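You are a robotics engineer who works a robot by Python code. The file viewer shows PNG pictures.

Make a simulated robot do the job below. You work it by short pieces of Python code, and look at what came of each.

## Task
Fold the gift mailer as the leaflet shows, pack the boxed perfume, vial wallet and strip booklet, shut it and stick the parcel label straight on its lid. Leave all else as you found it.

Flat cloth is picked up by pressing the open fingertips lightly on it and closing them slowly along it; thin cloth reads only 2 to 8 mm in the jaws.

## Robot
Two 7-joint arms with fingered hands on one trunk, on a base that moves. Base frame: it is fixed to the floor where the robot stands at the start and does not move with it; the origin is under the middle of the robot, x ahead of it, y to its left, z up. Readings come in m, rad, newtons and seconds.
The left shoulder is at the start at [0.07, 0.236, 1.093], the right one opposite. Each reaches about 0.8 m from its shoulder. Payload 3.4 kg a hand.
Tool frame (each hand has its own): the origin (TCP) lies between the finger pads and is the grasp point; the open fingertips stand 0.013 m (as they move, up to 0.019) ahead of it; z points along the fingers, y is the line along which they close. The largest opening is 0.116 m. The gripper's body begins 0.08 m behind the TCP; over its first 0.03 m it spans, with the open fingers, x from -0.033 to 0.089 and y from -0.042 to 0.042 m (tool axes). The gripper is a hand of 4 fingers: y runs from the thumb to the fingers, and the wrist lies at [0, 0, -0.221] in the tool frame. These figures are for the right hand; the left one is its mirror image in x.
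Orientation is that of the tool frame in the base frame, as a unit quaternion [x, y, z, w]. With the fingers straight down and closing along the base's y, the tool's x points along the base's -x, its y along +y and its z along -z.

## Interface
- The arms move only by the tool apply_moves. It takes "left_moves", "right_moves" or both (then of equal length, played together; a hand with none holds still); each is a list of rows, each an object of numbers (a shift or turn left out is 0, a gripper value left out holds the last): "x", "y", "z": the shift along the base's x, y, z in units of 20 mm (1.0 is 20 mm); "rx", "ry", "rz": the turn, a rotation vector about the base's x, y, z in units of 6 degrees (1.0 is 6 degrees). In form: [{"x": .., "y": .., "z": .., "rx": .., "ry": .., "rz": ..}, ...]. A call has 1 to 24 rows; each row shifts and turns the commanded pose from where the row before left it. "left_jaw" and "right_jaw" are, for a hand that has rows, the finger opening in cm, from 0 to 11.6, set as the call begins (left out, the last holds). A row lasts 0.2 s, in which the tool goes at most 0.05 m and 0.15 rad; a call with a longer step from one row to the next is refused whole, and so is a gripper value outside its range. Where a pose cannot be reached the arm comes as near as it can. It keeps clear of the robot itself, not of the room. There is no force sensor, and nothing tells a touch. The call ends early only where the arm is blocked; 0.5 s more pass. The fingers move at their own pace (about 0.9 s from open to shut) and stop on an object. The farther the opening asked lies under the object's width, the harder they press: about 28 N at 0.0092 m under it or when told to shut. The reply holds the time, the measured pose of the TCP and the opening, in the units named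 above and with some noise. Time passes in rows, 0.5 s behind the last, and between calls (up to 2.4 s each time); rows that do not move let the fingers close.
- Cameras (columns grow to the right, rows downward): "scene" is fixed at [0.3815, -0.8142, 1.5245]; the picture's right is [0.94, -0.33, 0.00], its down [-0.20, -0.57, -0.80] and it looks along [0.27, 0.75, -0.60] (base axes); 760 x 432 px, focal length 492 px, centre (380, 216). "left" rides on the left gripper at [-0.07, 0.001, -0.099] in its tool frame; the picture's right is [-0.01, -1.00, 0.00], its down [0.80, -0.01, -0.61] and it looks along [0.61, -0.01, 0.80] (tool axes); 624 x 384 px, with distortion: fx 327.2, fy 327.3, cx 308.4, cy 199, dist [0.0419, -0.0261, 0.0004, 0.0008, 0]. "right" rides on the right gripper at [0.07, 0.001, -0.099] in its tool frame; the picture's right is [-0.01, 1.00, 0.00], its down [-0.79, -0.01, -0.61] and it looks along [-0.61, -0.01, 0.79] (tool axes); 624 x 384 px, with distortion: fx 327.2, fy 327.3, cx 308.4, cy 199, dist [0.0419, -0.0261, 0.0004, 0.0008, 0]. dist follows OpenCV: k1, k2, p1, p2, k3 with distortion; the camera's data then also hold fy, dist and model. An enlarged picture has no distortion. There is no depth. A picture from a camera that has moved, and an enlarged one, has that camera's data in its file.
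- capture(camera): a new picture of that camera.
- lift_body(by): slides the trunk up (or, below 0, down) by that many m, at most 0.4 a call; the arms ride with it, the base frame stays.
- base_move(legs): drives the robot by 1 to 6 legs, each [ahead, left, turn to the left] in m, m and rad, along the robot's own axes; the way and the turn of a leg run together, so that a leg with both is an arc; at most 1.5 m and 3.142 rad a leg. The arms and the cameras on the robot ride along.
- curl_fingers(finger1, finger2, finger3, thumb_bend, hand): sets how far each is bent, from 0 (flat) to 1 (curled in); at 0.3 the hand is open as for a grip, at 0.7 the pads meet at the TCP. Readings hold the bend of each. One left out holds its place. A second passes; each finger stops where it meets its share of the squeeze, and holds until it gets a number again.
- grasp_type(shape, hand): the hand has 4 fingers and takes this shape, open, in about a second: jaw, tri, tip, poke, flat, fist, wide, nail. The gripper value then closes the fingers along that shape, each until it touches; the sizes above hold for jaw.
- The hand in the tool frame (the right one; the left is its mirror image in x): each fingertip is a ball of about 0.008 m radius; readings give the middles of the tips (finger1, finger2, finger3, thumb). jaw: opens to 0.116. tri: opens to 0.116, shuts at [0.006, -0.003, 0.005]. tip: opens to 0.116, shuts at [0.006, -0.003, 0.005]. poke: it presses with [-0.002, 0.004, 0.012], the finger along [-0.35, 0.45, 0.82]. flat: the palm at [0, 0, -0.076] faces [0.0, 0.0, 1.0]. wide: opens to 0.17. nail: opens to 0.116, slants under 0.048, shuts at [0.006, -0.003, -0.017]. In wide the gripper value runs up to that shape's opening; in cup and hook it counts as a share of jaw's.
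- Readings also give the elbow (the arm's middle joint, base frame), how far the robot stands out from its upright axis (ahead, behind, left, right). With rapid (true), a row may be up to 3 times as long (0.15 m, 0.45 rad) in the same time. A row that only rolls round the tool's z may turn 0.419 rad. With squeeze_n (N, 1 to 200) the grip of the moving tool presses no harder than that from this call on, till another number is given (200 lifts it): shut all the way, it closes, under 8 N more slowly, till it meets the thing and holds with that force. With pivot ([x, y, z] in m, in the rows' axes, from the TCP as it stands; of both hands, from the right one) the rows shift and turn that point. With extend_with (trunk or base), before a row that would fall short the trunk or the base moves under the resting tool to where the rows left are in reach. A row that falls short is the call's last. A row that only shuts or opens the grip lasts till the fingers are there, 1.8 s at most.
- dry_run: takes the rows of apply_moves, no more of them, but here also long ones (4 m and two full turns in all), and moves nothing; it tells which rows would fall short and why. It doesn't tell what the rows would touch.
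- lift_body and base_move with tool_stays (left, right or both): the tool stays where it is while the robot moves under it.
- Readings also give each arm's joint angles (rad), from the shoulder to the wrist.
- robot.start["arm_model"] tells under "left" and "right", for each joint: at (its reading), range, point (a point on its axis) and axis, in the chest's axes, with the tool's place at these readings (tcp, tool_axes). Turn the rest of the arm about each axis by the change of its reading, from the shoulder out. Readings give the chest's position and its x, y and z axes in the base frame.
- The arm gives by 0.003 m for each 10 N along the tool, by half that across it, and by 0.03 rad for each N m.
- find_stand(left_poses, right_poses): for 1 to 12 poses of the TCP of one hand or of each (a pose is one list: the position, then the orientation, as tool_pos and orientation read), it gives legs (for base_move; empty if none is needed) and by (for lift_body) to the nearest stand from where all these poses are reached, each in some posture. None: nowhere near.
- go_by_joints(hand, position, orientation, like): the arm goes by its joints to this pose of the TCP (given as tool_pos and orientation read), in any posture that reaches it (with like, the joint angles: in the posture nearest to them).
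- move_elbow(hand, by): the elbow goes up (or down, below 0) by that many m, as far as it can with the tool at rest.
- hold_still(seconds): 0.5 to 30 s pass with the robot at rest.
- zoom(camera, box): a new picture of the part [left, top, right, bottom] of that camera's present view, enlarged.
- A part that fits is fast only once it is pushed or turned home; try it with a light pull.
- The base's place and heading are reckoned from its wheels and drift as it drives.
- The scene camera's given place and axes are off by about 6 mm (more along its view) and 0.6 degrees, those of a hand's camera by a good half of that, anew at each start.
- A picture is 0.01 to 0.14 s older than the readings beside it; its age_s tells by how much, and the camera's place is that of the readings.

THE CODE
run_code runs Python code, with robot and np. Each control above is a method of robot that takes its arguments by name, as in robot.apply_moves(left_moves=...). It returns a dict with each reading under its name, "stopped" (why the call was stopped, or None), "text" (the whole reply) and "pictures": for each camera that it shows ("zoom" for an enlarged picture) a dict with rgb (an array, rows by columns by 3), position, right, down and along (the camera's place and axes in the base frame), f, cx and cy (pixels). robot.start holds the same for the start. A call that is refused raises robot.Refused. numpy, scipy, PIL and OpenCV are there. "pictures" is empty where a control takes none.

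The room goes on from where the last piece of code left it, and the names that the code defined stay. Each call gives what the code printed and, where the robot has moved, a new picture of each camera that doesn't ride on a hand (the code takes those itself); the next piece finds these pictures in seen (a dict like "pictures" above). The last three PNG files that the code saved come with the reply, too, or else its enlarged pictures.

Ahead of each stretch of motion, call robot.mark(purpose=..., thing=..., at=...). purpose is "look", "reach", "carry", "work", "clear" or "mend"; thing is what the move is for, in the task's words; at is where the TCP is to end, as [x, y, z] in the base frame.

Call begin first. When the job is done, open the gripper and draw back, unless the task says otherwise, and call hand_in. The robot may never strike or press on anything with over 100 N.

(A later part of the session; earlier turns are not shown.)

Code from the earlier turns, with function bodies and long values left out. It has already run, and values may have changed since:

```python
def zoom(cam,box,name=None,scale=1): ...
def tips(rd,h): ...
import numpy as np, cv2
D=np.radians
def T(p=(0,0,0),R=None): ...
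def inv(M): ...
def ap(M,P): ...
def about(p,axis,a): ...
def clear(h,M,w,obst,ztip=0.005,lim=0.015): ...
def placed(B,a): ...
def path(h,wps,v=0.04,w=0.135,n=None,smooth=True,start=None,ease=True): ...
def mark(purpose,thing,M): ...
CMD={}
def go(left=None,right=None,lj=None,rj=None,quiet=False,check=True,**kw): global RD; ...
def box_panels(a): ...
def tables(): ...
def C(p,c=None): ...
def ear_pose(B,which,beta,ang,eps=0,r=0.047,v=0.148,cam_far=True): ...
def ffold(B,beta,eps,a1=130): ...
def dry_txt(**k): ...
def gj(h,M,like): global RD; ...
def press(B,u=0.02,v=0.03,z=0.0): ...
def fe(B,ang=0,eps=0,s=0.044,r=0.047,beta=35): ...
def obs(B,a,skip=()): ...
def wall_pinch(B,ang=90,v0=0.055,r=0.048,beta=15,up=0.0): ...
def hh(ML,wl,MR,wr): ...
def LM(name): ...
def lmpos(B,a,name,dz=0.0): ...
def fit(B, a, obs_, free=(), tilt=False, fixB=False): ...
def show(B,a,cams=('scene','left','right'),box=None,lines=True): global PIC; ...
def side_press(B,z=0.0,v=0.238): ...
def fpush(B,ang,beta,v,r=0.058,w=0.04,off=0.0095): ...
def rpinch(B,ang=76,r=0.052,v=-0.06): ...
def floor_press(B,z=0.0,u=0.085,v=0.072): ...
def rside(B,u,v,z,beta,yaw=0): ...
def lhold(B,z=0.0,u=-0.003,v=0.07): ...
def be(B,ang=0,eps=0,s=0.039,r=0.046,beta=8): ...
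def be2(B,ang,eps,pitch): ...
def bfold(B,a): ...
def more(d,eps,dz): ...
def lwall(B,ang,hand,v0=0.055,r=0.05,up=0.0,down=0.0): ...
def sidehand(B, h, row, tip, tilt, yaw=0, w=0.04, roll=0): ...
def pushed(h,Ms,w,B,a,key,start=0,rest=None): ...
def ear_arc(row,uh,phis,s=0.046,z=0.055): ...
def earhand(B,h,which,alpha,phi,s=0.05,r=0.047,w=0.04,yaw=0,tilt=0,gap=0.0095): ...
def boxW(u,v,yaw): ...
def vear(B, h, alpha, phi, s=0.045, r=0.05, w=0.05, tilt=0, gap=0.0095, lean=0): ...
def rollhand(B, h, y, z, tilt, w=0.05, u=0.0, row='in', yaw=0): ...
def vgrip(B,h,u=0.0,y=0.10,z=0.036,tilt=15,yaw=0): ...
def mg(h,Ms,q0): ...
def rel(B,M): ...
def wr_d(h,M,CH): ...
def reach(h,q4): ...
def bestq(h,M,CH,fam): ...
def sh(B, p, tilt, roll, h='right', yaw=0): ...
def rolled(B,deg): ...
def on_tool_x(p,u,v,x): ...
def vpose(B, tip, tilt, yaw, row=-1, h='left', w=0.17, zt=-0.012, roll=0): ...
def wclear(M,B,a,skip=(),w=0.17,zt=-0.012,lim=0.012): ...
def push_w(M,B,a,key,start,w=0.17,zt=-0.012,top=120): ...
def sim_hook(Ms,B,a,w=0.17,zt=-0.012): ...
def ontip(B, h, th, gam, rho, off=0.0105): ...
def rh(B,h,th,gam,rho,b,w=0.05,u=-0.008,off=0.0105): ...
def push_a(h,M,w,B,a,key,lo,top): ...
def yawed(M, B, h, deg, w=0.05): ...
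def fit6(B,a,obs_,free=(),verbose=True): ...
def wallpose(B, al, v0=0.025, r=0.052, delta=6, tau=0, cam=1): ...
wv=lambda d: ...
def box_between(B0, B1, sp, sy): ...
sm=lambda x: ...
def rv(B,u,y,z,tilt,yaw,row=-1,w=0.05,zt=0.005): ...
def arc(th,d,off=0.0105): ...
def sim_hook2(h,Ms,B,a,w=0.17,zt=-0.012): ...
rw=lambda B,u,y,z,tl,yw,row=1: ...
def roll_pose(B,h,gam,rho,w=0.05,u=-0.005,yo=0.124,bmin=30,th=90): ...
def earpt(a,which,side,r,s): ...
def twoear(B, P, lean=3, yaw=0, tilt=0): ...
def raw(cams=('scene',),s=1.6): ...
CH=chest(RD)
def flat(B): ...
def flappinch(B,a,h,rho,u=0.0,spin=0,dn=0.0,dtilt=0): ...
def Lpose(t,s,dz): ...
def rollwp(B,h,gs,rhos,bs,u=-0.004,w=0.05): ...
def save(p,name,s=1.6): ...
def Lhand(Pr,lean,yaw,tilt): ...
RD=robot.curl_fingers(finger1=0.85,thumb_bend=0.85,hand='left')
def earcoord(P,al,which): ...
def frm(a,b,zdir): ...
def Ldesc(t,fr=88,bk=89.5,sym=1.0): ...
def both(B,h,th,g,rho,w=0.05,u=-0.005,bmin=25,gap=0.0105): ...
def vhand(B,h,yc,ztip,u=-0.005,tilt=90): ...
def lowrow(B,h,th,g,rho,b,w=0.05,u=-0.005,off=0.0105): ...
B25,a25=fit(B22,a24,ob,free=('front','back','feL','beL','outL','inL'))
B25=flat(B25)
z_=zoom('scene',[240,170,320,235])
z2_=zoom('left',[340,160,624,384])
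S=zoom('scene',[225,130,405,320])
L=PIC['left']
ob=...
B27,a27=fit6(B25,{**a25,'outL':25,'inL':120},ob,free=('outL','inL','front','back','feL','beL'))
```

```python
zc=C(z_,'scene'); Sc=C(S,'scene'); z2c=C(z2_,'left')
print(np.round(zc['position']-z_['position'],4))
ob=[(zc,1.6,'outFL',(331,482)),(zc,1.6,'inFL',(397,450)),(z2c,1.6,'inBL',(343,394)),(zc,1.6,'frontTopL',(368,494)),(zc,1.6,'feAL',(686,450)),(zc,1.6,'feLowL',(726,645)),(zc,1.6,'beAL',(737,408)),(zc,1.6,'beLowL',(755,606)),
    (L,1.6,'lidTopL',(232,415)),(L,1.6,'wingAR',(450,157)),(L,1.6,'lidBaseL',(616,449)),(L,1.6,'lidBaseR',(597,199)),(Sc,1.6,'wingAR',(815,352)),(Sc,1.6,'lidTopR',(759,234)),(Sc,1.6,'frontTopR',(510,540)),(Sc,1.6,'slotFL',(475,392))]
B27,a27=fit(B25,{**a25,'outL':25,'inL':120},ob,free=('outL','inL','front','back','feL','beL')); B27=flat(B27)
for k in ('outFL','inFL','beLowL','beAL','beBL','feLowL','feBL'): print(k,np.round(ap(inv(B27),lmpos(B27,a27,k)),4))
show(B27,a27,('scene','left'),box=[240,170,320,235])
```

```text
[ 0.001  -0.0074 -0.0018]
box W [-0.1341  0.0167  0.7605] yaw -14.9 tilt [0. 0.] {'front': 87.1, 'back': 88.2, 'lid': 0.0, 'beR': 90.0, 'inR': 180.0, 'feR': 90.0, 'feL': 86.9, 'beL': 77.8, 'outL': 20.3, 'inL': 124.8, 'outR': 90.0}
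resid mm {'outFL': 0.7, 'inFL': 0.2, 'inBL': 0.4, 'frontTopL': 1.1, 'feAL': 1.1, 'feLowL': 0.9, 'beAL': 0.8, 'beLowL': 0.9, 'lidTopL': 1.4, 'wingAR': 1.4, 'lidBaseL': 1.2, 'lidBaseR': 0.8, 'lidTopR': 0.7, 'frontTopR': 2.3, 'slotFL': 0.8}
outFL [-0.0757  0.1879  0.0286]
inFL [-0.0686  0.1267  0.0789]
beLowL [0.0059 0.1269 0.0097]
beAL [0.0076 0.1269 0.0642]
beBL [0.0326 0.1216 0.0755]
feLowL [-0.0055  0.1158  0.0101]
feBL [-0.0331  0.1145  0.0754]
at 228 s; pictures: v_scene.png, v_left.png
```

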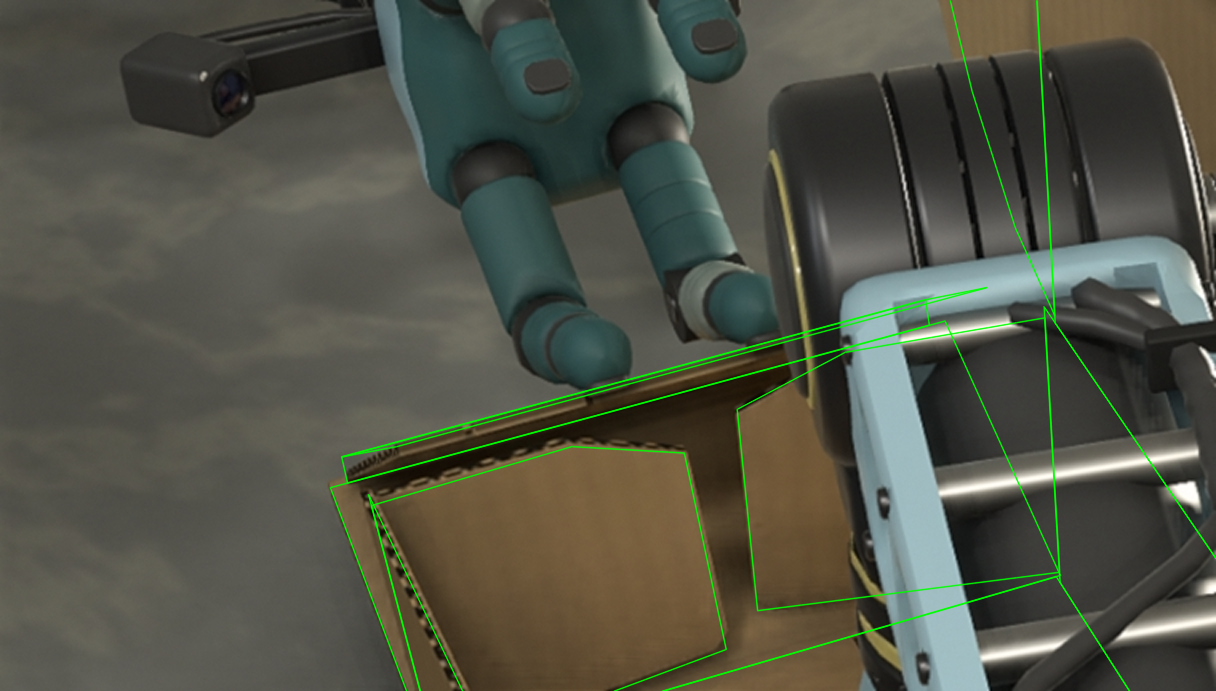

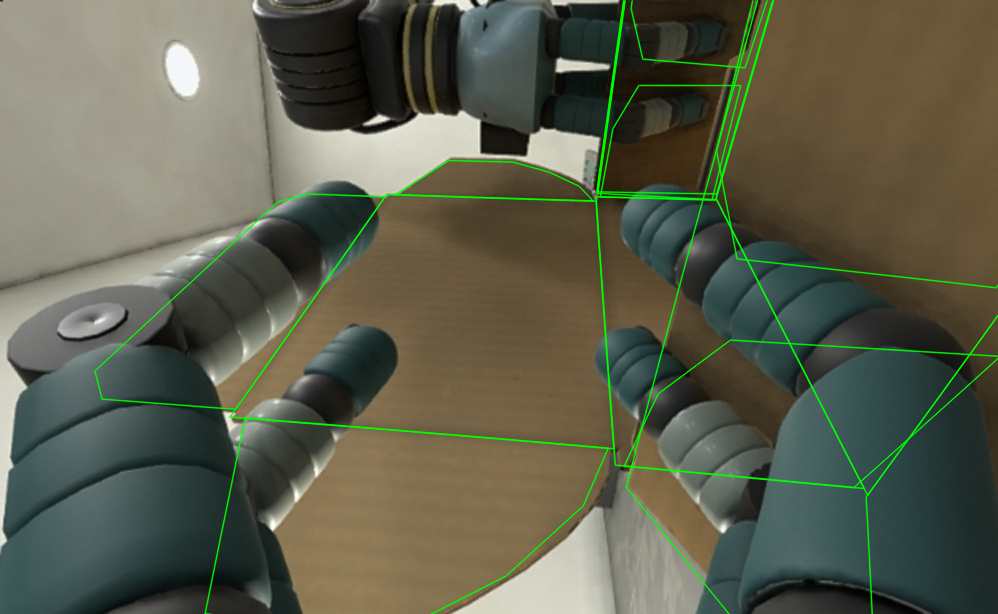

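```python
h='left'
def lo(y,z,b,u): return rollhand(B27,h,y,z,b,w=0.05,u=u,row='out')
Q=[(0.140,0.081,10,0.002),(0.138,0.070,28,0.010),(0.115,0.066,36,0.011),(0.088,0.065,38,0.011)]
Q2=[(0.115,0.073,37,0.010),(0.160,0.086,36,0.002),(0.200,0.064,39,-0.004),(0.210,0.030,42,-0.005)]
pa=path(h,[lo(*q) for q in Q],v=0.017,w=0.12); pb=path(h,[lo(*q) for q in Q2],v=0.028,w=0.12,start=pa[-1]); print(len(pa),len(pb))
for M in pa+pb:
    print(np.round(ap(inv(B27)@M,[0.019,-0.033,0.005]),3),clear(h,M,0.05,{**obs(B27,{**a27,'inL':108},skip=('inL',) if any(M is x for x in pa) else ()),**tables()},lim=0.008),hh(M,0.05,CMD['right'],0.01)[0])
```

```text
10 7
[0.017 0.131 0.086] [] 188
[0.019 0.136 0.083] [] 192
[0.021 0.14  0.081] [] 193
[0.023 0.142 0.078] [] 188
[0.026 0.141 0.074] [] 181
[0.029 0.138 0.07 ] [('beL', 'f+1-1_2', 6)] 171
[0.03  0.126 0.067] [('feL', 'f-1-1_2', 1), ('beL', 'f+1-1_2', -6)] 154
[0.03  0.112 0.066] [('feL', 'f-1-1_2', -5), ('beL', 'f+1-1_2', -7)] 137
[0.03  0.097 0.065] [('feL', 'f-1-1_1', -3), ('beL', 'f+1-1_1', -9)] 121
[0.03  0.088 0.065] [('feL', 'f-1-1_1', -1), ('beL', 'f+1-1_1', -8)] 112
[0.03  0.103 0.069] [('feL', 'f-1-1_2', 0), ('beL', 'f+1-1_1', -8), ('inL', 'f+1-1_0', -12)] 127
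[0.028 0.127 0.077] [('feL', 'f-1-1_2', 6), ('beL', 'f+1-1_2', -4), ('inL', 'f+1-1_1', -9)] 152
[0.023 0.15  0.085] [('inL', 'f+1-1_2', -9)] 176
[0.019 0.175 0.082] [] 200
[0.015 0.197 0.068] [] 217
[0.014 0.208 0.045] [('inL', 'f-1+1_2', 8)] 222
[0.014 0.21  0.03 ] [('inL', 'f+1+1_2', -1)] 222
at 228 s; pictures: none, as the robot has not moved
```

```python
mark('mend','gift mailer: set the left back ear square so the side wall can rise',pb[-1])
go(left=pa+[pa[-1]]+pb)
a28=dict(a27); a28.update(inL=112,beL=92,outL=21)
show(B27,a28,('scene','left'),box=[235,165,325,240]); raw(('scene',))
```

```text
left pos [0.4843 0.2133 0.8557] err mm [ 6.5  1.  37.3] deg [ 0.1 -0.9  0.1] w 0.0537 q [ 0.7   1.12 -0.74  1.64  2.05 -1.39 -1.37]
t 232.2 stopped stopped in row 18 (left hand): the arm was blocked; the commanded pose is now the measured one chest z 1.0931
Traceback (most recent call last):
  File "code203", line 2, in <module>
    go(left=pa+[pa[-1]]+pb)
    ~~^^^^^^^^^^^^^^^^^^^^^
RuntimeError: stopped: stopped in row 18 (left hand): the arm was blocked; the commanded pose is now the measured one
at 233 s; pictures: scene
```

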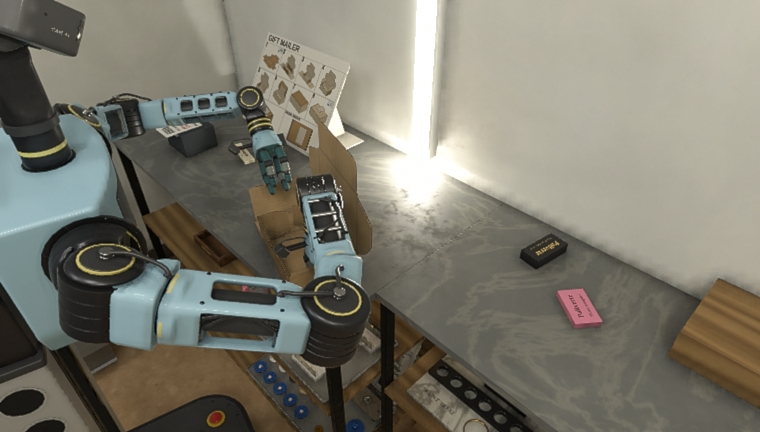

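```python
print(RD['text'][:900]); print(np.round(ap(inv(B27),tips(RD,'left')),4)); print(np.round(CMD['left'][:3,3],4))
a28=dict(a27); a28.update(inL=112,beL=92,outL=21)
show(B27,a28,('scene','left'),box=[235,165,325,240]); raw(('scene','left'))
```

```text
clock: 232.2
left_tool_pos: [0.4843, 0.2133, 0.8557]
left_orientation: [0.912, 0.05, 0.031, 0.406]
left_width: 0.0537
left_shape: wide
left_bend: [0.56, 0.57, 0.5, 0.53]
left_fingertips: [[-0.0188, 0.0284, 0.0052], [0.0186, 0.0274, 0.0037], [0.0191, -0.0372, 0.0062], [-0.0194, -0.0372, 0.0058]]
left_joint angles: [0.705, 1.124, -0.742, 1.644, 2.051, -1.388, -1.374]
left_elbow: [0.1565, 0.3956, 1.0046]
right_tool_pos: [0.5163, -0.0904, 0.7965]
right_orientation: [-0.054, 0.999, 0.002, -0.001]
right_width: 0.0168
right_shape: wide
right_bend: [0.69, 0.69, 0.71, 0.66]
right_fingertips: [[0.0188, 0.0104, 0.0012], [-0.019, 0.0114, 0.0018], [-0.0195, -0.0073, 0.0008], [0.0186, -0.0084, 0.0008]]
right_joint angles: [1.257, 0.567, -1.456, 1.859, 1.304, -1.588, -0.194]
right_elbow: [0.4597, -0.391, 1.0205]
left joints allow a turn about the tool's z of: [1.571, -4.538]
trunk travel left (down, up
[[-0.0174  0.169   0.1125]
 [ 0.02    0.1709  0.1134]
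 [ 0.0212  0.2122  0.0637]
 [-0.0173  0.2124  0.0634]]
[0.4843 0.2133 0.8557]
at 233 s; pictures: v_left.png, raw_scene.png, raw_left.png
```

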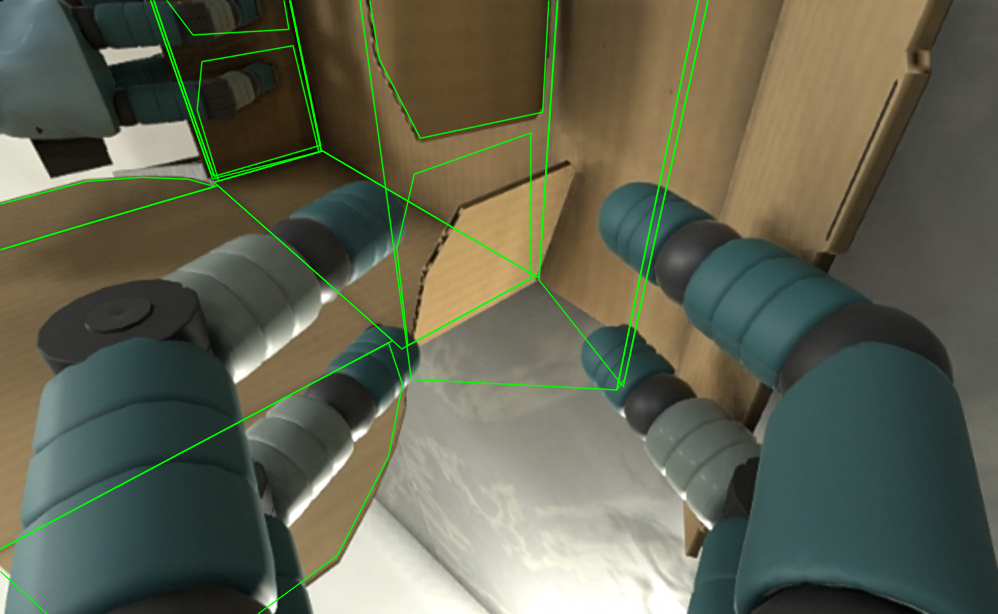

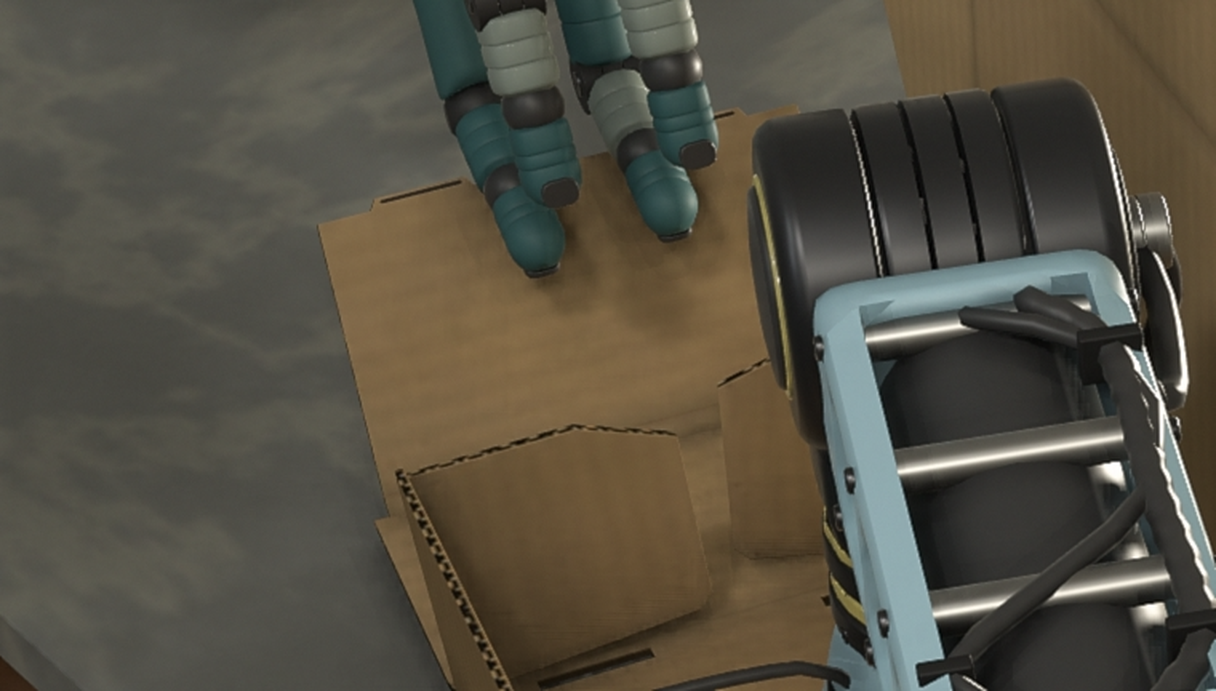

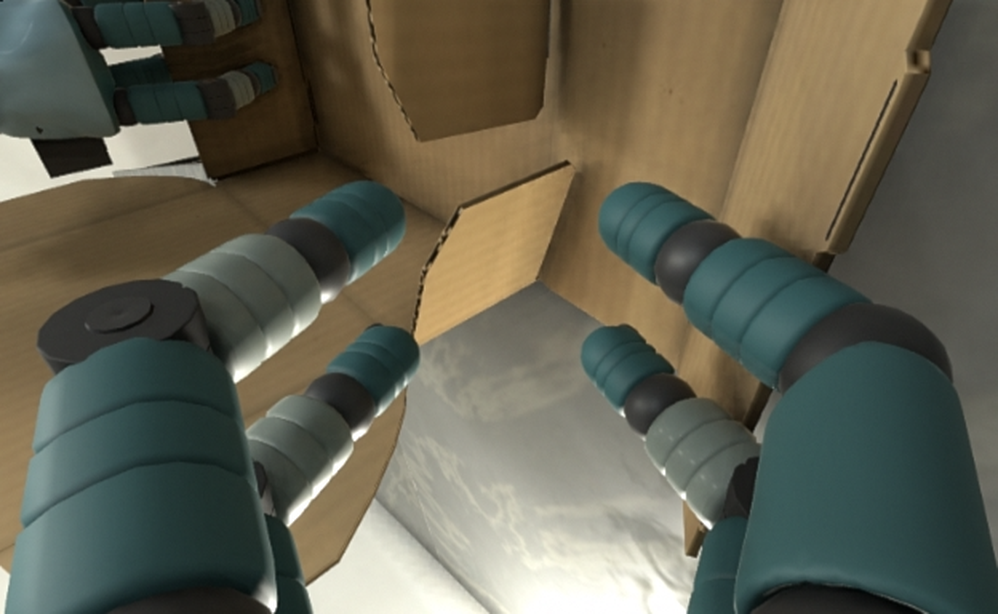

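```python
S,L=PIC['scene'],PIC['left']
ob=[(S,1.6,'inFL',(318,226)),(S,1.6,'inBL',(797,104)),(S,1.6,'outFL',(376,521)),(S,1.6,'frontTopL',(401,471)),(S,1.6,'feAL',(677,434)),(S,1.6,'feLowL',(710,603)),(S,1.6,'beAL',(718,385)),(S,1.6,'beLowL',(738,555)),(S,1.6,'slotFL',(596,670)),
    (L,1.6,'inBL',(692,555)),(L,1.6,'floorBL',(539,279)),(L,1.6,'beLowL',(572,163)),(L,1.6,'beAL',(459,208)),(L,1.6,'backTopL',(414,345)),(L,1.6,'feAL',(418,140)),(L,1.6,'floorBR',(318,150)),(L,1.6,'lidBaseR',(216,184))]
B29,a29=fit(B27,{**a27,'outL':5,'inL':55,'beL':70},ob,free=('outL','inL','front','back','feL','beL')); B29=flat(B29)
for k in ('outFL','inFL','beLowL','beAL','beBL','feLowL','feBL'): print(k,np.round(ap(inv(B29),lmpos(B29,a29,k)),4))
show(B29,a29,('scene','left'),box=[235,165,325,240])
```

```text
box W [-0.1335  0.0182  0.7605] yaw -15.0 tilt [-0.  0.] {'front': 86.9, 'back': 88.6, 'lid': 0.0, 'beR': 90.0, 'inR': 180.0, 'feR': 90.0, 'feL': 87.7, 'beL': 71.7, 'outL': 3.0, 'inL': 52.6, 'outR': 90.0}
resid mm {'inFL': 0.4, 'inBL': 0.2, 'outFL': 0.5, 'frontTopL': 0.6, 'feAL': 0.6, 'feLowL': 0.9, 'beAL': 0.8, 'beLowL': 1.1, 'slotFL': 0.4, 'floorBL': 1.0, 'backTopL': 4.9, 'floorBR': 2.6, 'lidBaseR': 1.0}
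outFL [-0.0757  0.1926  0.0056]
inFL [-0.0686  0.2415  0.0716]
beLowL [0.0078 0.1341 0.0092]
beAL [0.0091 0.1341 0.0636]
beBL [0.0333 0.1262 0.0752]
feLowL [-0.0055  0.1148  0.0103]
feBL [-0.0333  0.1138  0.0755]
at 233 s; pictures: v_scene.png, v_left.png
```

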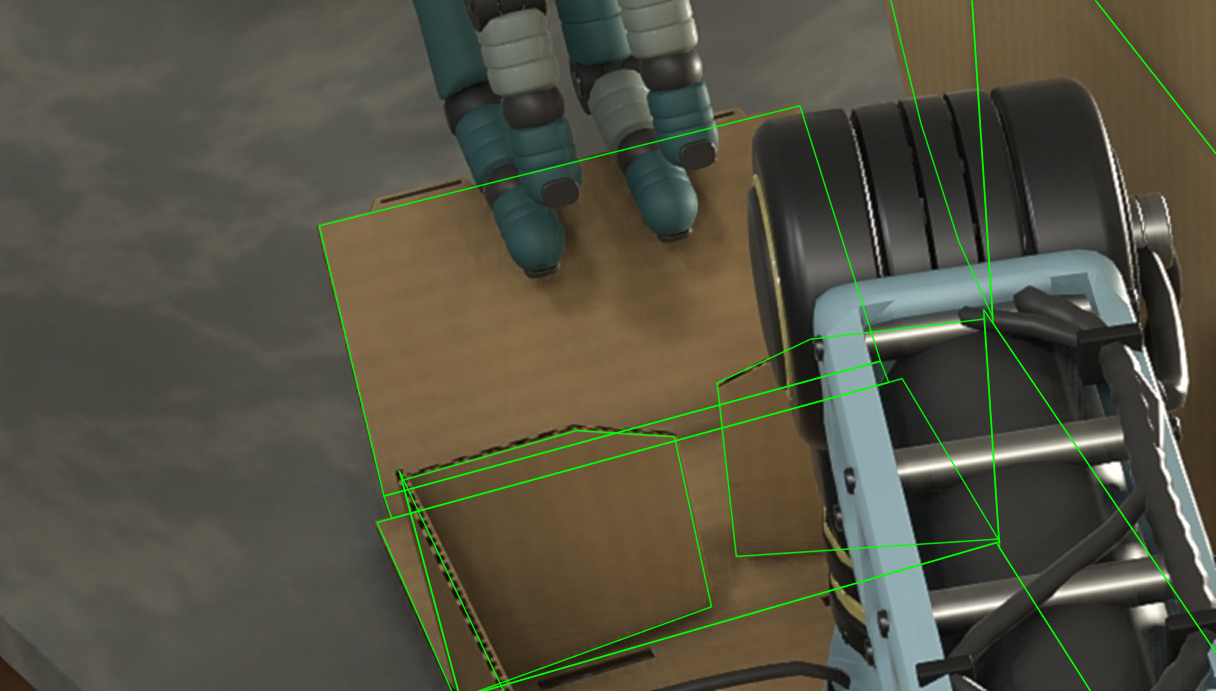

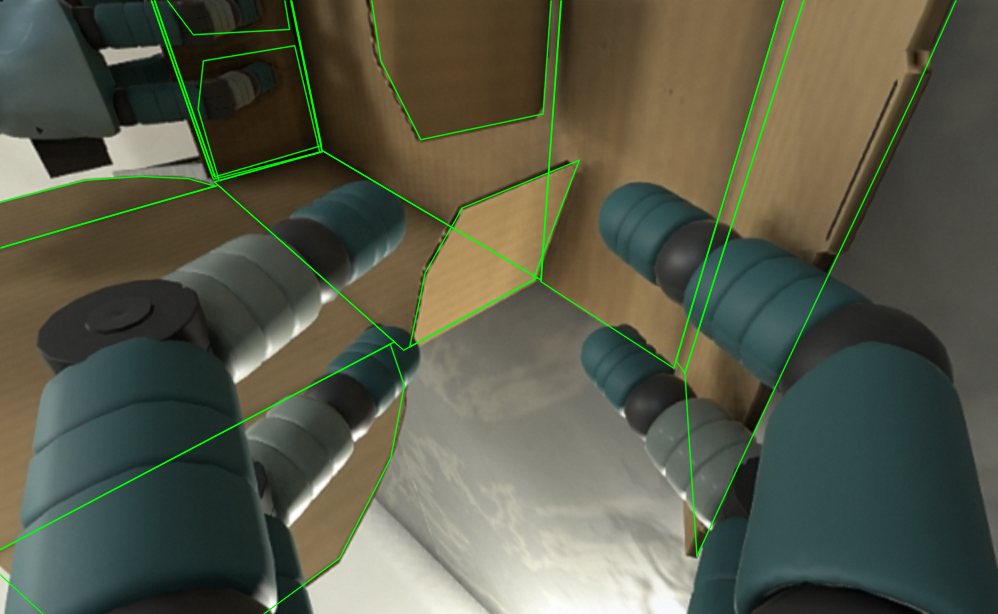

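```python
def lo2(y,z,b,u,lean=0):
    M=rollhand(B29,'left',y,z,b,w=0.05,u=u,row='out'); P=ap(M,[0.019,-0.033,0.005])
    return about(P,B29[:3,1],D(-lean))@M
Q=[(0.196,0.067,51,0.005,1),(0.176,0.062,66,0.010,3),(0.154,0.052,78,0.014,5),(0.125,0.046,82,0.015,5),(0.087,0.046,84,0.015,5)]
pa=path(h,[lo2(*q) for q in Q],v=0.02,w=0.12); print(len(pa))
for M in pa:
    print(np.round(ap(inv(B29)@M,[0.019,-0.033,0.005]),3),np.round((inv(B29)@M)[:3,2],2),clear(h,M,0.05,{**obs(B29,a29),**tables()},lim=0.008),hh(M,0.05,CMD['right'],0.01)[0])
```

```text
10
[0.022 0.203 0.068] [ 0.01 -0.7  -0.72] [('inL', 'f-1-1_1', 2)] 217
[0.025 0.194 0.067] [ 0.02 -0.61 -0.79] [] 202
[0.027 0.186 0.065] [ 0.03 -0.51 -0.86] [] 189
[0.029 0.177 0.062] [ 0.05 -0.41 -0.91] [] 175
[0.031 0.167 0.058] [ 0.07 -0.31 -0.95] [('feL', 'f-1+1_2', 5)] 162
[0.033 0.154 0.052] [ 0.09 -0.21 -0.97] [] 143
[0.034 0.136 0.047] [ 0.09 -0.16 -0.98] [('beL', 'f+1-1_2', 0)] 121
[0.034 0.117 0.046] [ 0.09 -0.13 -0.99] [('feL', 'f-1-1_2', -4), ('beL', 'f+1-1_1', -10)] 100
[0.034 0.098 0.046] [ 0.09 -0.11 -0.99] [('feL', 'f-1-1_1', -5), ('beL', 'f+1-1_1', 1)] 81
[0.034 0.087 0.046] [ 0.09 -0.1  -0.99] [('feL', 'f-1-1_1', 5)] 69
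at 233 s; pictures: none, as the robot has not moved
```

```python
mark('mend','gift mailer: set the left back ear square so the side wall can rise',pa[-1])
go(left=pa)
a30=dict(a29); a30.update(inL=80,beL=132,outL=15)
show(B29,a30,('scene','left'),box=[225,165,325,245]); raw(('scene','left'))
```

```text
left pos [0.5141 0.0803 0.8175] err mm [1.4 0.3 4.3] deg [-0.9 -0.1 -0.2] w 0.0384 q [ 1.05  0.63 -1.15  1.87  1.18 -1.62 -0.57]
t 236.1 stopped None chest z 1.0953
at 236 s; pictures: scene, v_left.png, raw_scene.png, raw_left.png
```

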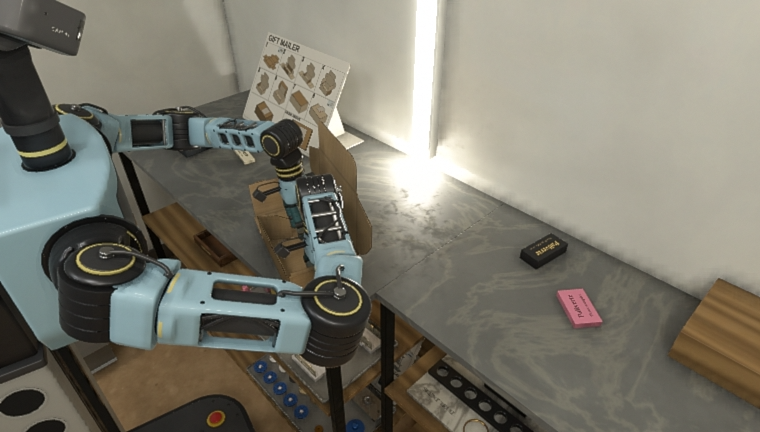

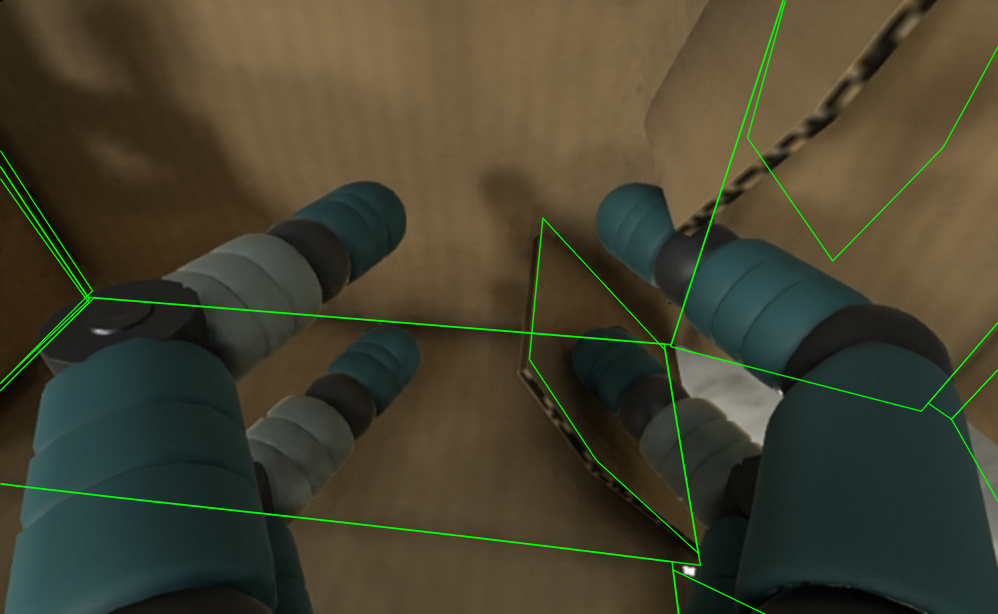

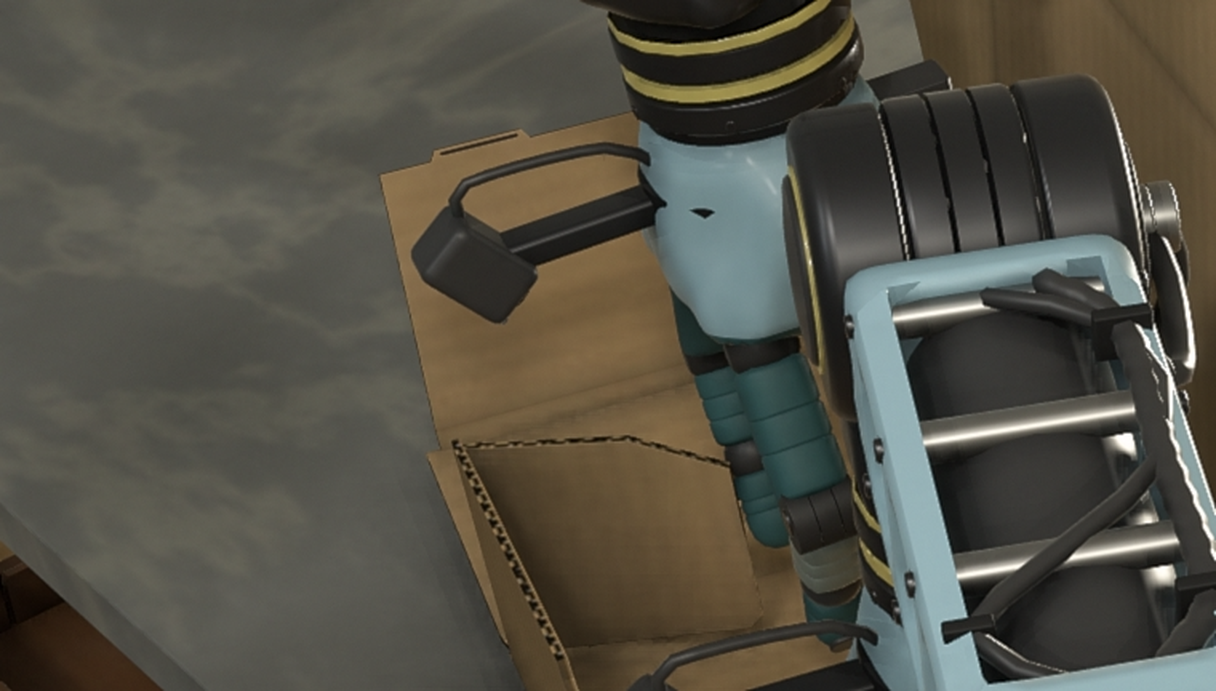

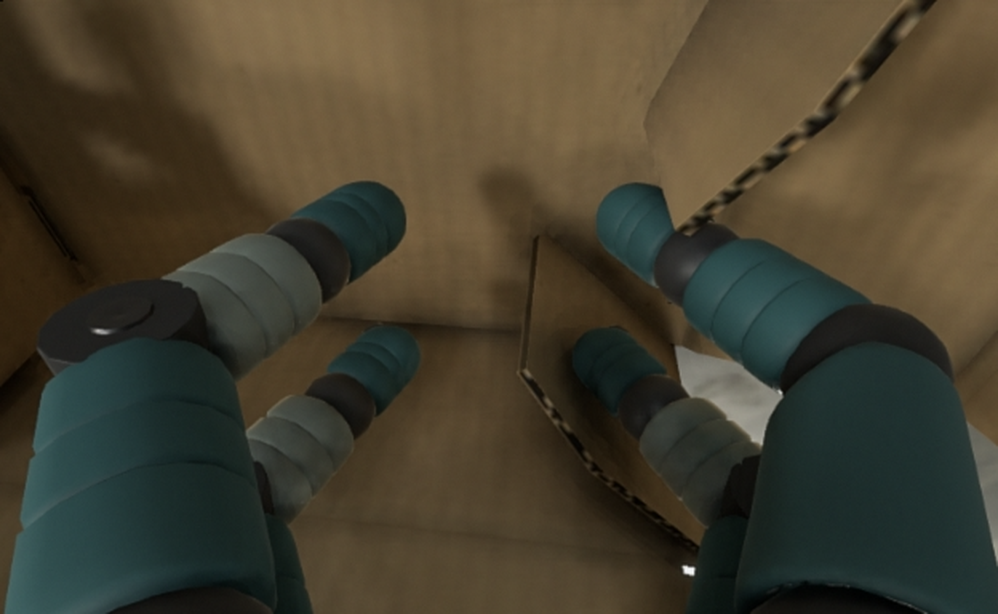

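```python
S,L=PIC['scene'],PIC['left']
ob=[(S,1.6,'inFL',(381,175)),(S,1.6,'outFL',(428,455)),(S,1.6,'frontTopL',(456,441)),(S,1.6,'feAL',(729,464)),(L,1.6,'beLowL',(536,237)),(L,1.6,'beAL',(521,371)),(L,1.6,'feAL',(683,232)),(L,1.6,'floorBL',(676,344))]
_,a30=fit(B29,{**a30,'outL':5,'inL':55},ob,free=('outL','inL','front','feL','beL'),fixB=True)
print(RD['left_bend'],RD['left_fingertips']); print(np.round(ap(inv(B29),tips(RD,'left')),4))
for k in ('outFL','inFL'): print(k,np.round(ap(inv(B29),lmpos(B29,a30,k)),4))
```

```text
box W [-0.1335  0.0182  0.7605] yaw -15.0 tilt [0. 0.] {'front': 86.7, 'back': 88.6, 'lid': 0.0, 'beR': 90.0, 'inR': 180.0, 'feR': 90.0, 'feL': 108.2, 'beL': 134.3, 'outL': 12.9, 'inL': 52.8, 'outR': 90.0}
resid mm {'inFL': 0.3, 'outFL': 0.3, 'frontTopL': 0.5, 'feAL': 0.1, 'beLowL': 2.5, 'beAL': 1.7, 'floorBL': 3.6}
[0.57, 0.57, 0.57, 0.57] [[-0.0194, 0.0279, 0.0051], [0.019, 0.0269, 0.0041], [0.0191, -0.0274, 0.0052], [-0.0185, -0.0276, 0.0052]]
[[-0.0034  0.0265  0.0536]
 [ 0.0347  0.0276  0.0578]
 [ 0.0356  0.0814  0.0502]
 [-0.0018  0.0816  0.0469]]
outFL [-0.0757  0.1907  0.019 ]
inFL [-0.0686  0.2273  0.0924]
at 236 s; pictures: none, as the robot has not moved
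```

```python
Mapp=rh(B29,h,13,53,0.060,52,u=-0.005,off=0.024)
def up2(y,z,b,u): return rollhand(B29,'left',y,z,b,w=0.05,u=u,row='in')
M1=T([0,0,0.045])@CMD['left']
wl=[M1,vhand(B29,h,0.085,0.125,u=0.005,tilt=80),up2(0.17,0.145,62,-0.003),up2(0.245,0.115,54,-0.005),Mapp]
pl=path(h,wl,v=0.038,w=0.13); print(len(pl))
a31={**a30,'feL':88,'beL':95}
for M in pl: print(np.round(ap(inv(B29),M[:3,3]),3),clear(h,M,0.05,{**obs(B29,a31),**tables()},lim=0.012),round(wr_d(h,M,CH),3))
```

```text
10
[0.014 0.055 0.075] [('beL', 'f+1-1_2', 6)] 0.389
[0.013 0.06  0.111] [] 0.388
[0.004 0.089 0.13 ] [] 0.389
[0.001 0.126 0.132] [] 0.385
[-0.001  0.163  0.134] [] 0.391
[-0.003  0.2    0.134] [] 0.406
[-0.004  0.237  0.127] [] 0.425
[-0.005  0.269  0.11 ] [] 0.447
[-0.005  0.274  0.074] [('inL', 'f+1+1_2', 8)] 0.46
[-0.005  0.272  0.052] [('inL', 'f+1+1_1', 11)] 0.464
at 236 s; pictures: none, as the robot has not moved
```

```python
mark('reach','gift mailer: left side flap',pl[-1])
go(left=pl,lj=0.05)
show(B29,a31,('scene','left'),box=[225,165,325,245]); raw(('scene',))
print(RD['left_fingertips'])
```

```text
left pos [0.4689 0.2969 0.8148] err mm [-0.4  3.5  2. ] deg [-0.7 -0.3 -0. ] w 0.0498 q [ 0.67  1.16 -0.73  1.48  1.93 -1.48 -1.53]
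t 238.8 stopped None chest z 1.0957
[[-0.0192, 0.0323, 0.0052], [0.0189, 0.0326, 0.0038], [0.0187, -0.0332, 0.0054], [-0.0176, -0.0328, 0.0051]]
at 239 s; pictures: scene, v_scene.png, v_left.png, raw_scene.png
```

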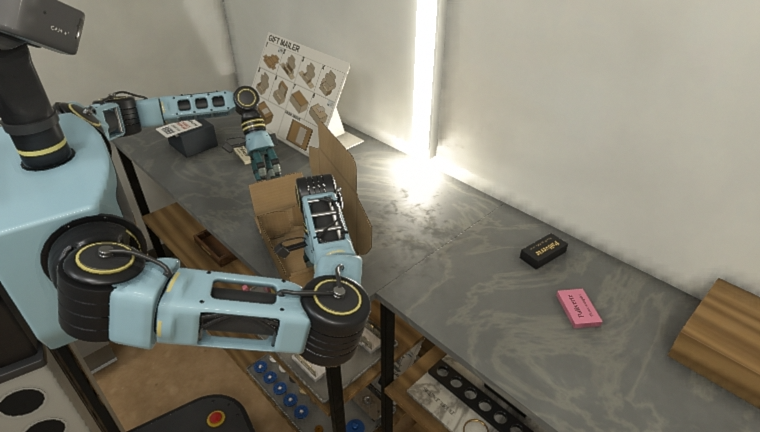

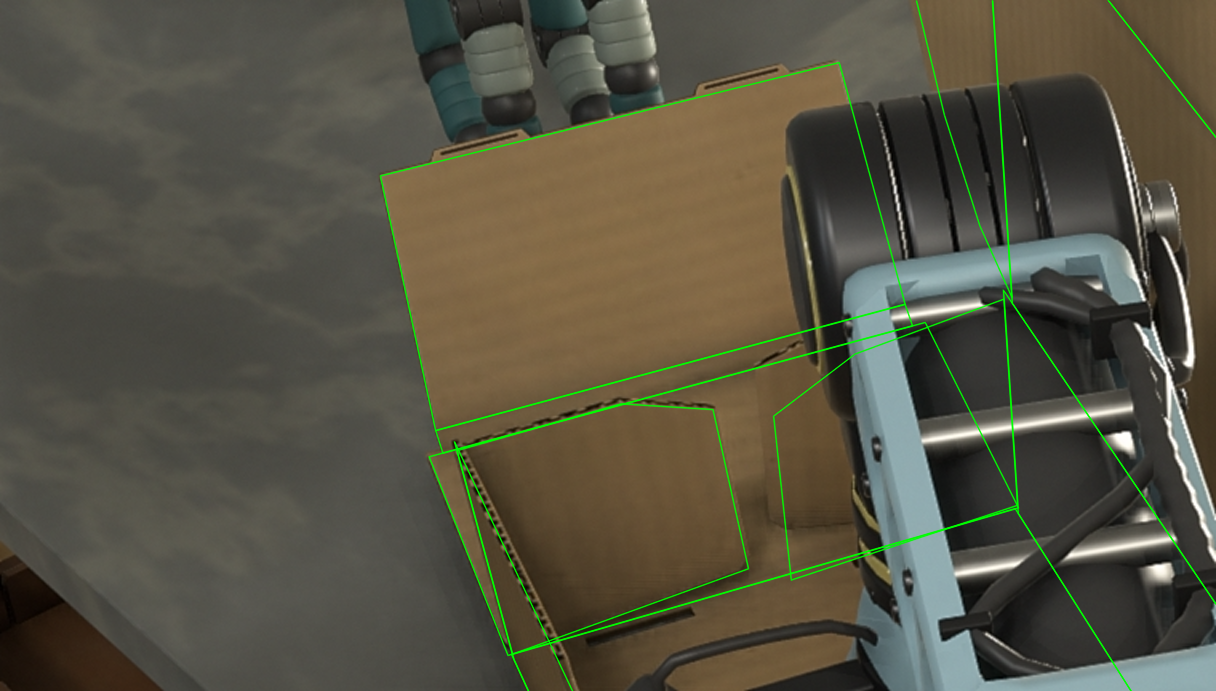

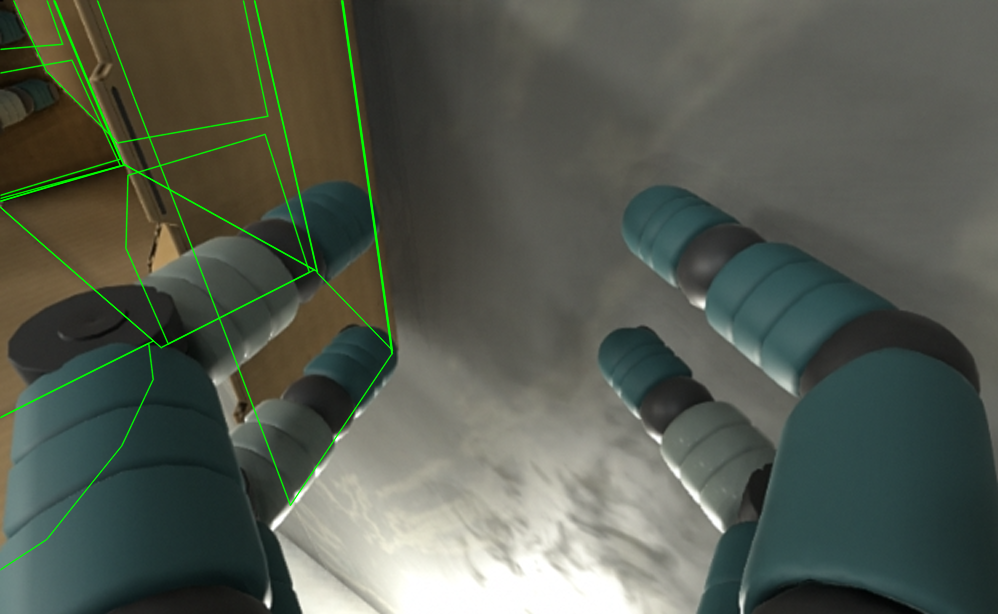

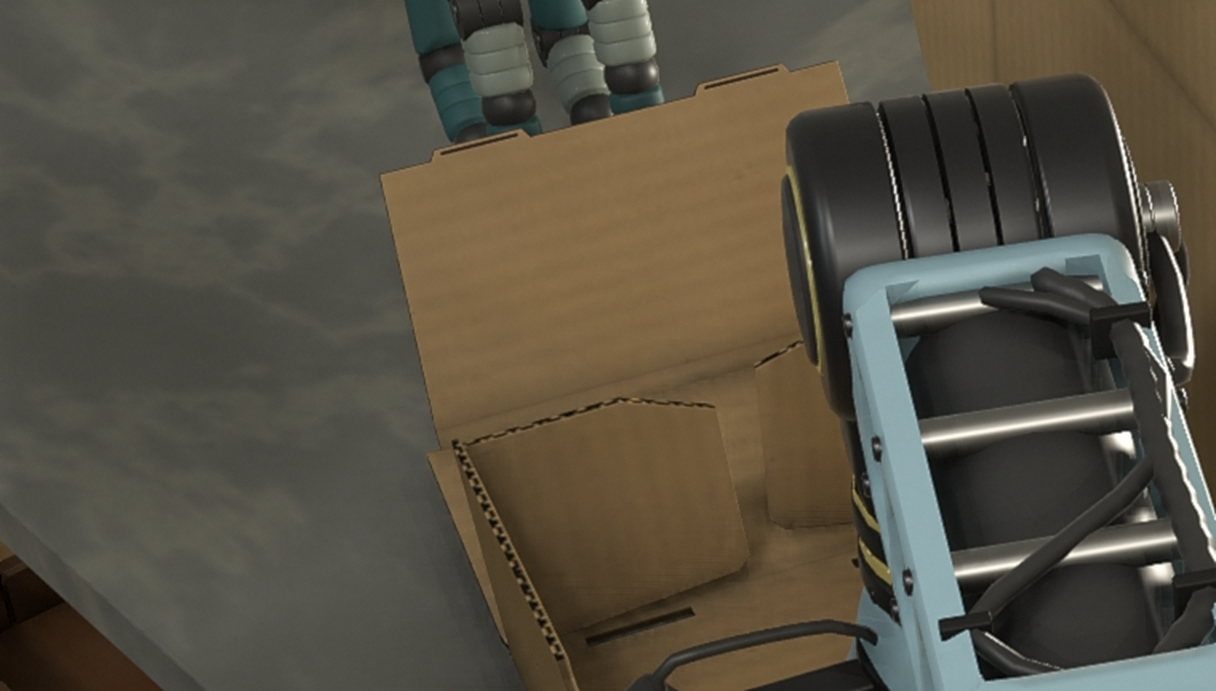

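```python
S=PIC['scene']
_,a31=fit(B29,a31,[(S,1.6,'beAL',(755,367)),(S,1.6,'beLowL',(770,523)),(S,1.6,'feAL',(714,407)),(S,1.6,'inFL',(381,175)),(S,1.6,'outFL',(428,455)),(S,1.6,'inBL',(837,61))],free=('beL','feL','outL','inL'),fixB=True)
WJ=0.10
def lo3(y,z,b,u,lean=0,w=WJ):
    M=rollhand(B29,'left',y,z,b,w=w,u=u,row='out'); P=ap(M,[0.019,-(w/2+0.008),0.005])
    return about(P,B29[:3,1],D(-lean))@M
def sw(th,s,n): t=D(th); return 0.1145+s*np.cos(t)+n*np.sin(t),0.0015+s*np.sin(t)-n*np.cos(t)
ph1=[(0.318,0.045,52,0.0,1),(0.288,0.070,62,0.006,3),(0.260,0.050,68,0.013,4),(0.251,0.023,70,0.015,4),(0.228,0.0225,70.5,0.015,4),(0.208,0.0225,70.5,0.015,4)]
ph2=[(25,.0946,.0005,80,.015,4),(33,.088,.007,81,.015,4),(43,.078,.0105,80,.015,4),(53,.074,.0105,68,.010,3),(62,.074,.0105,50,.002,1),(69,.074,.0105,33,-.005,0),(72,.072,.0105,21,-.005,0),(72,.056,.0105,20,-.005,0)]
w1=[lo3(*q) for q in ph1]; w2=[lo3(*sw(th,s,n),b,u,ln) for th,s,n,b,u,ln in ph2]
p1=path(h,w1,v=0.028,w=0.1); print(len(p1))
for M in p1: print(np.round(ap(inv(B29)@M,[[0.019,0.058,0.005],[0.019,-0.058,0.005]]),3).tolist(),clear(h,M,WJ,{**obs(B29,a31),**tables()},lim=0.008))
for q,M in zip(ph2,w2): print(q[0],np.round(ap(inv(B29)@M,[[0.019,0.058,0.005],[0.019,-0.058,0.005]]),3).tolist(),clear(h,M,WJ,{**obs(B29,{**a31,'outL':q[0],'beL':88},skip=('beL','feL')),**tables()},lim=0.012),hh(M,WJ,CMD['right'],0.01)[0])
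print(mg(h,w1+w2,np.array(RD['left_joint angles']))[0])
```

```text
box W [-0.1335  0.0182  0.7605] yaw -15.0 tilt [0. 0.] {'front': 86.7, 'back': 88.6, 'lid': 0.0, 'beR': 90.0, 'inR': 180.0, 'feR': 90.0, 'feL': 86.8, 'beL': 74.6, 'outL': 12.9, 'inL': 51.2, 'outR': 90.0}
resid mm {'beAL': 0.5, 'beLowL': 0.2, 'feAL': 0.7, 'inFL': 0.5, 'outFL': 0.3, 'inBL': 0.4}
8
[[0.016, 0.226, 0.101], [0.016, 0.317, 0.029]] [('inL', 'f-1+1_2', 0)]
[[0.019, 0.219, 0.123], [0.021, 0.313, 0.055]] []
[[0.021, 0.196, 0.126], [0.024, 0.296, 0.067]] []
[[0.025, 0.171, 0.115], [0.028, 0.276, 0.066]] []
[[0.029, 0.152, 0.092], [0.032, 0.259, 0.049]] []
[[0.031, 0.143, 0.063], [0.034, 0.252, 0.024]] []
[[0.031, 0.115, 0.061], [0.034, 0.225, 0.023]] [('feL', 'f-1+1_2', -6), ('beL', 'f+1+1_2', -6), ('inL', 'f-1-1_0', -10)]
[[0.031, 0.099, 0.061], [0.034, 0.208, 0.023]] [('feL', 'f-1+1_2', 4), ('beL', 'f+1+1_1', 8), ('spL', 'f+1-1_2', 3), ('inL', 'f-1-1_0', -11)]
25 [[0.033, 0.086, 0.061], [0.034, 0.2, 0.041]] [('outL', 'f-1-1_2', 7), ('spL', 'f-1-1_2', 1), ('inL', 'f-1-1_0', -12)] 145
33 [[0.033, 0.078, 0.062], [0.034, 0.192, 0.044]] [('outL', 'f+1-1_2', 3), ('spL', 'f+1-1_2', 0), ('inL', 'f+1-1_0', -12)] 136
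43 [[0.033, 0.064, 0.067], [0.034, 0.179, 0.047]] [('outL', 'f+1-1_2', -1), ('spL', 'f+1-1_2', -4), ('inL', 'f-1-1_0', -12)] 123
53 [[0.027, 0.06, 0.098], [0.029, 0.167, 0.054]] [('outL', 'f+1-1_2', -1), ('spL', 'f+1-1_2', -1), ('inL', 'f+1-1_2', 0)] 120
62 [[0.02, 0.07, 0.136], [0.021, 0.159, 0.062]] [('outL', 'f+1-1_2', 1), ('spL', 'f+1-1_2', 2), ('inL', 'f+1-1_2', 6)] 136
69 [[0.014, 0.088, 0.164], [0.014, 0.151, 0.067]] [('outL', 'f-1-1_2', 1), ('spL', 'f+1-1_2', 2), ('inL', 'f+1-1_2', 9)] 154
72 [[0.014, 0.105, 0.175], [0.014, 0.147, 0.067]] [('outL', 'f-1-1_2', 1), ('spL', 'f+1-1_2', 3), ('inL', 'f+1-1_2', 10)] 172
72 [[0.014, 0.102, 0.161], [0.014, 0.142, 0.052]] [('outL', 'f+1-1_2', 1), ('inL', 'f+1+1_2', 6)] 168
['j6:0.50', 'j6:0.57', 'j6:0.65', 'j6:0.70', 'j4:0.69', 'j4:0.67', 'j6:0.63', 'j6:0.63', 'j4:0.63', 'j4:0.63', 'j4:0.69', 'j6:0.65', 'j6:0.51', 'j6:0.51']
at 239 s; pictures: none, as the robot has not moved
```

```python
def f3(u,y,z,b,lean):
    M=rollhand(B29,'left',y,z,b,w=0.05,u=u-0.019,row='out'); P=ap(M,[0.019,-0.033,0.005])
    return about(P,B29[:3,1],D(-lean))@M
wa=[f3(0.015,0.305,0.07,54,0),f3(0.018,0.262,0.118,62,2),f3(0.026,0.19,0.115,76,6),f3(0.033,0.152,0.075,84,9),f3(0.034,0.143,0.05,86,10)]
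wb=[f3(0.036,0.118,0.048,87,11),f3(0.040,0.092,0.048,88,12),f3(0.047,0.078,0.048,88,13),f3(0.053,0.071,0.048,88,13)]
pa=path(h,wa,v=0.036,w=0.13); pb=path(h,wb,v=0.02,start=pa[-1],ease=False); print(len(pa),len(pb))
for M in pa: print(np.round(ap(inv(B29)@M,[0.019,-0.033,0.005]),3),clear(h,M,0.05,{**obs(B29,a31),**tables()},lim=0.01))
for M in pb:
    ph=75
    while ph<178 and (clear(h,M,0.05,{'beL':placed(B29,{**a31,'beL':ph})['beL']},lim=0.0) or ap(inv(B29@box_panels({**a31,'beL':ph})['beL'][0])@M,[0.019,-0.033,0.005])[2]>0): ph+=1
    print(np.round(ap(inv(B29)@M,[0.019,-0.033,0.005]),3),ph,clear(h,M,0.05,{**obs(B29,{**a31,'beL':ph}),**tables()},lim=0.012),hh(M,0.05,CMD['right'],0.01)[0])
print(mg(h,pa+pb,np.array(RD['left_joint angles']))[0])
```

```text
9 4
[0.015 0.302 0.047] []
[0.015 0.302 0.081] []
[0.017 0.281 0.108] []
[0.019 0.251 0.119] []
[0.022 0.22  0.119] []
[0.026 0.188 0.115] []
[0.031 0.165 0.095] []
[0.033 0.149 0.068] []
[0.034 0.143 0.05 ] [('beL', 'f-1-1_2', 8)]
[0.035 0.124 0.048] 87 [('feL', 'f-1-1_2', 1), ('beL', 'f+1-1_2', 0)] 101
[0.037 0.105 0.048] 115 [('feL', 'f-1-1_1', -5), ('beL', 'f+1-1_2', 0)] 81
[0.042 0.087 0.048] 140 [('feL', 'f-1-1_1', 8), ('beL', 'f+1-1_2', 0)] 63
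[0.053 0.071 0.048] 163 [('beL', 'f+1-1_2', 0)] 47
['j6:0.50', 'j6:0.48', 'j6:0.50', 'j6:0.54', 'j6:0.58', 'j4:0.55', 'j4:0.53', 'j4:0.53', 'j4:0.53', 'j4:0.54', 'j4:0.56', 'j4:0.59', 'j6:0.62']
at 239 s; pictures: none, as the robot has not moved
```

```python
pb=path(h,wb,n=6,start=pa[-1])
mark('mend','gift mailer: crease the left back ear fully so it stays square',pb[-1])
go(left=pa+pb)
show(B29,{**a31,'beL':163},('scene','left'),box=[225,165,325,245])
print(np.round(ap(inv(B29),tips(RD,'left')),4))
```

```text
left pos [0.5327 0.0652 0.8138] err mm [-0.5 -0.5  3.6] deg [-0.5 -0.   0. ] w 0.05 q [ 1.01  0.55 -1.16  1.89  0.96 -1.65 -0.51]
t 242.3 stopped None chest z 1.0961
[[0.0148 0.0052 0.0453]
 [0.0516 0.005  0.0552]
 [0.0521 0.0708 0.0514]
 [0.0168 0.0703 0.043 ]]
at 242 s; pictures: scene, v_scene.png, v_left.png
```

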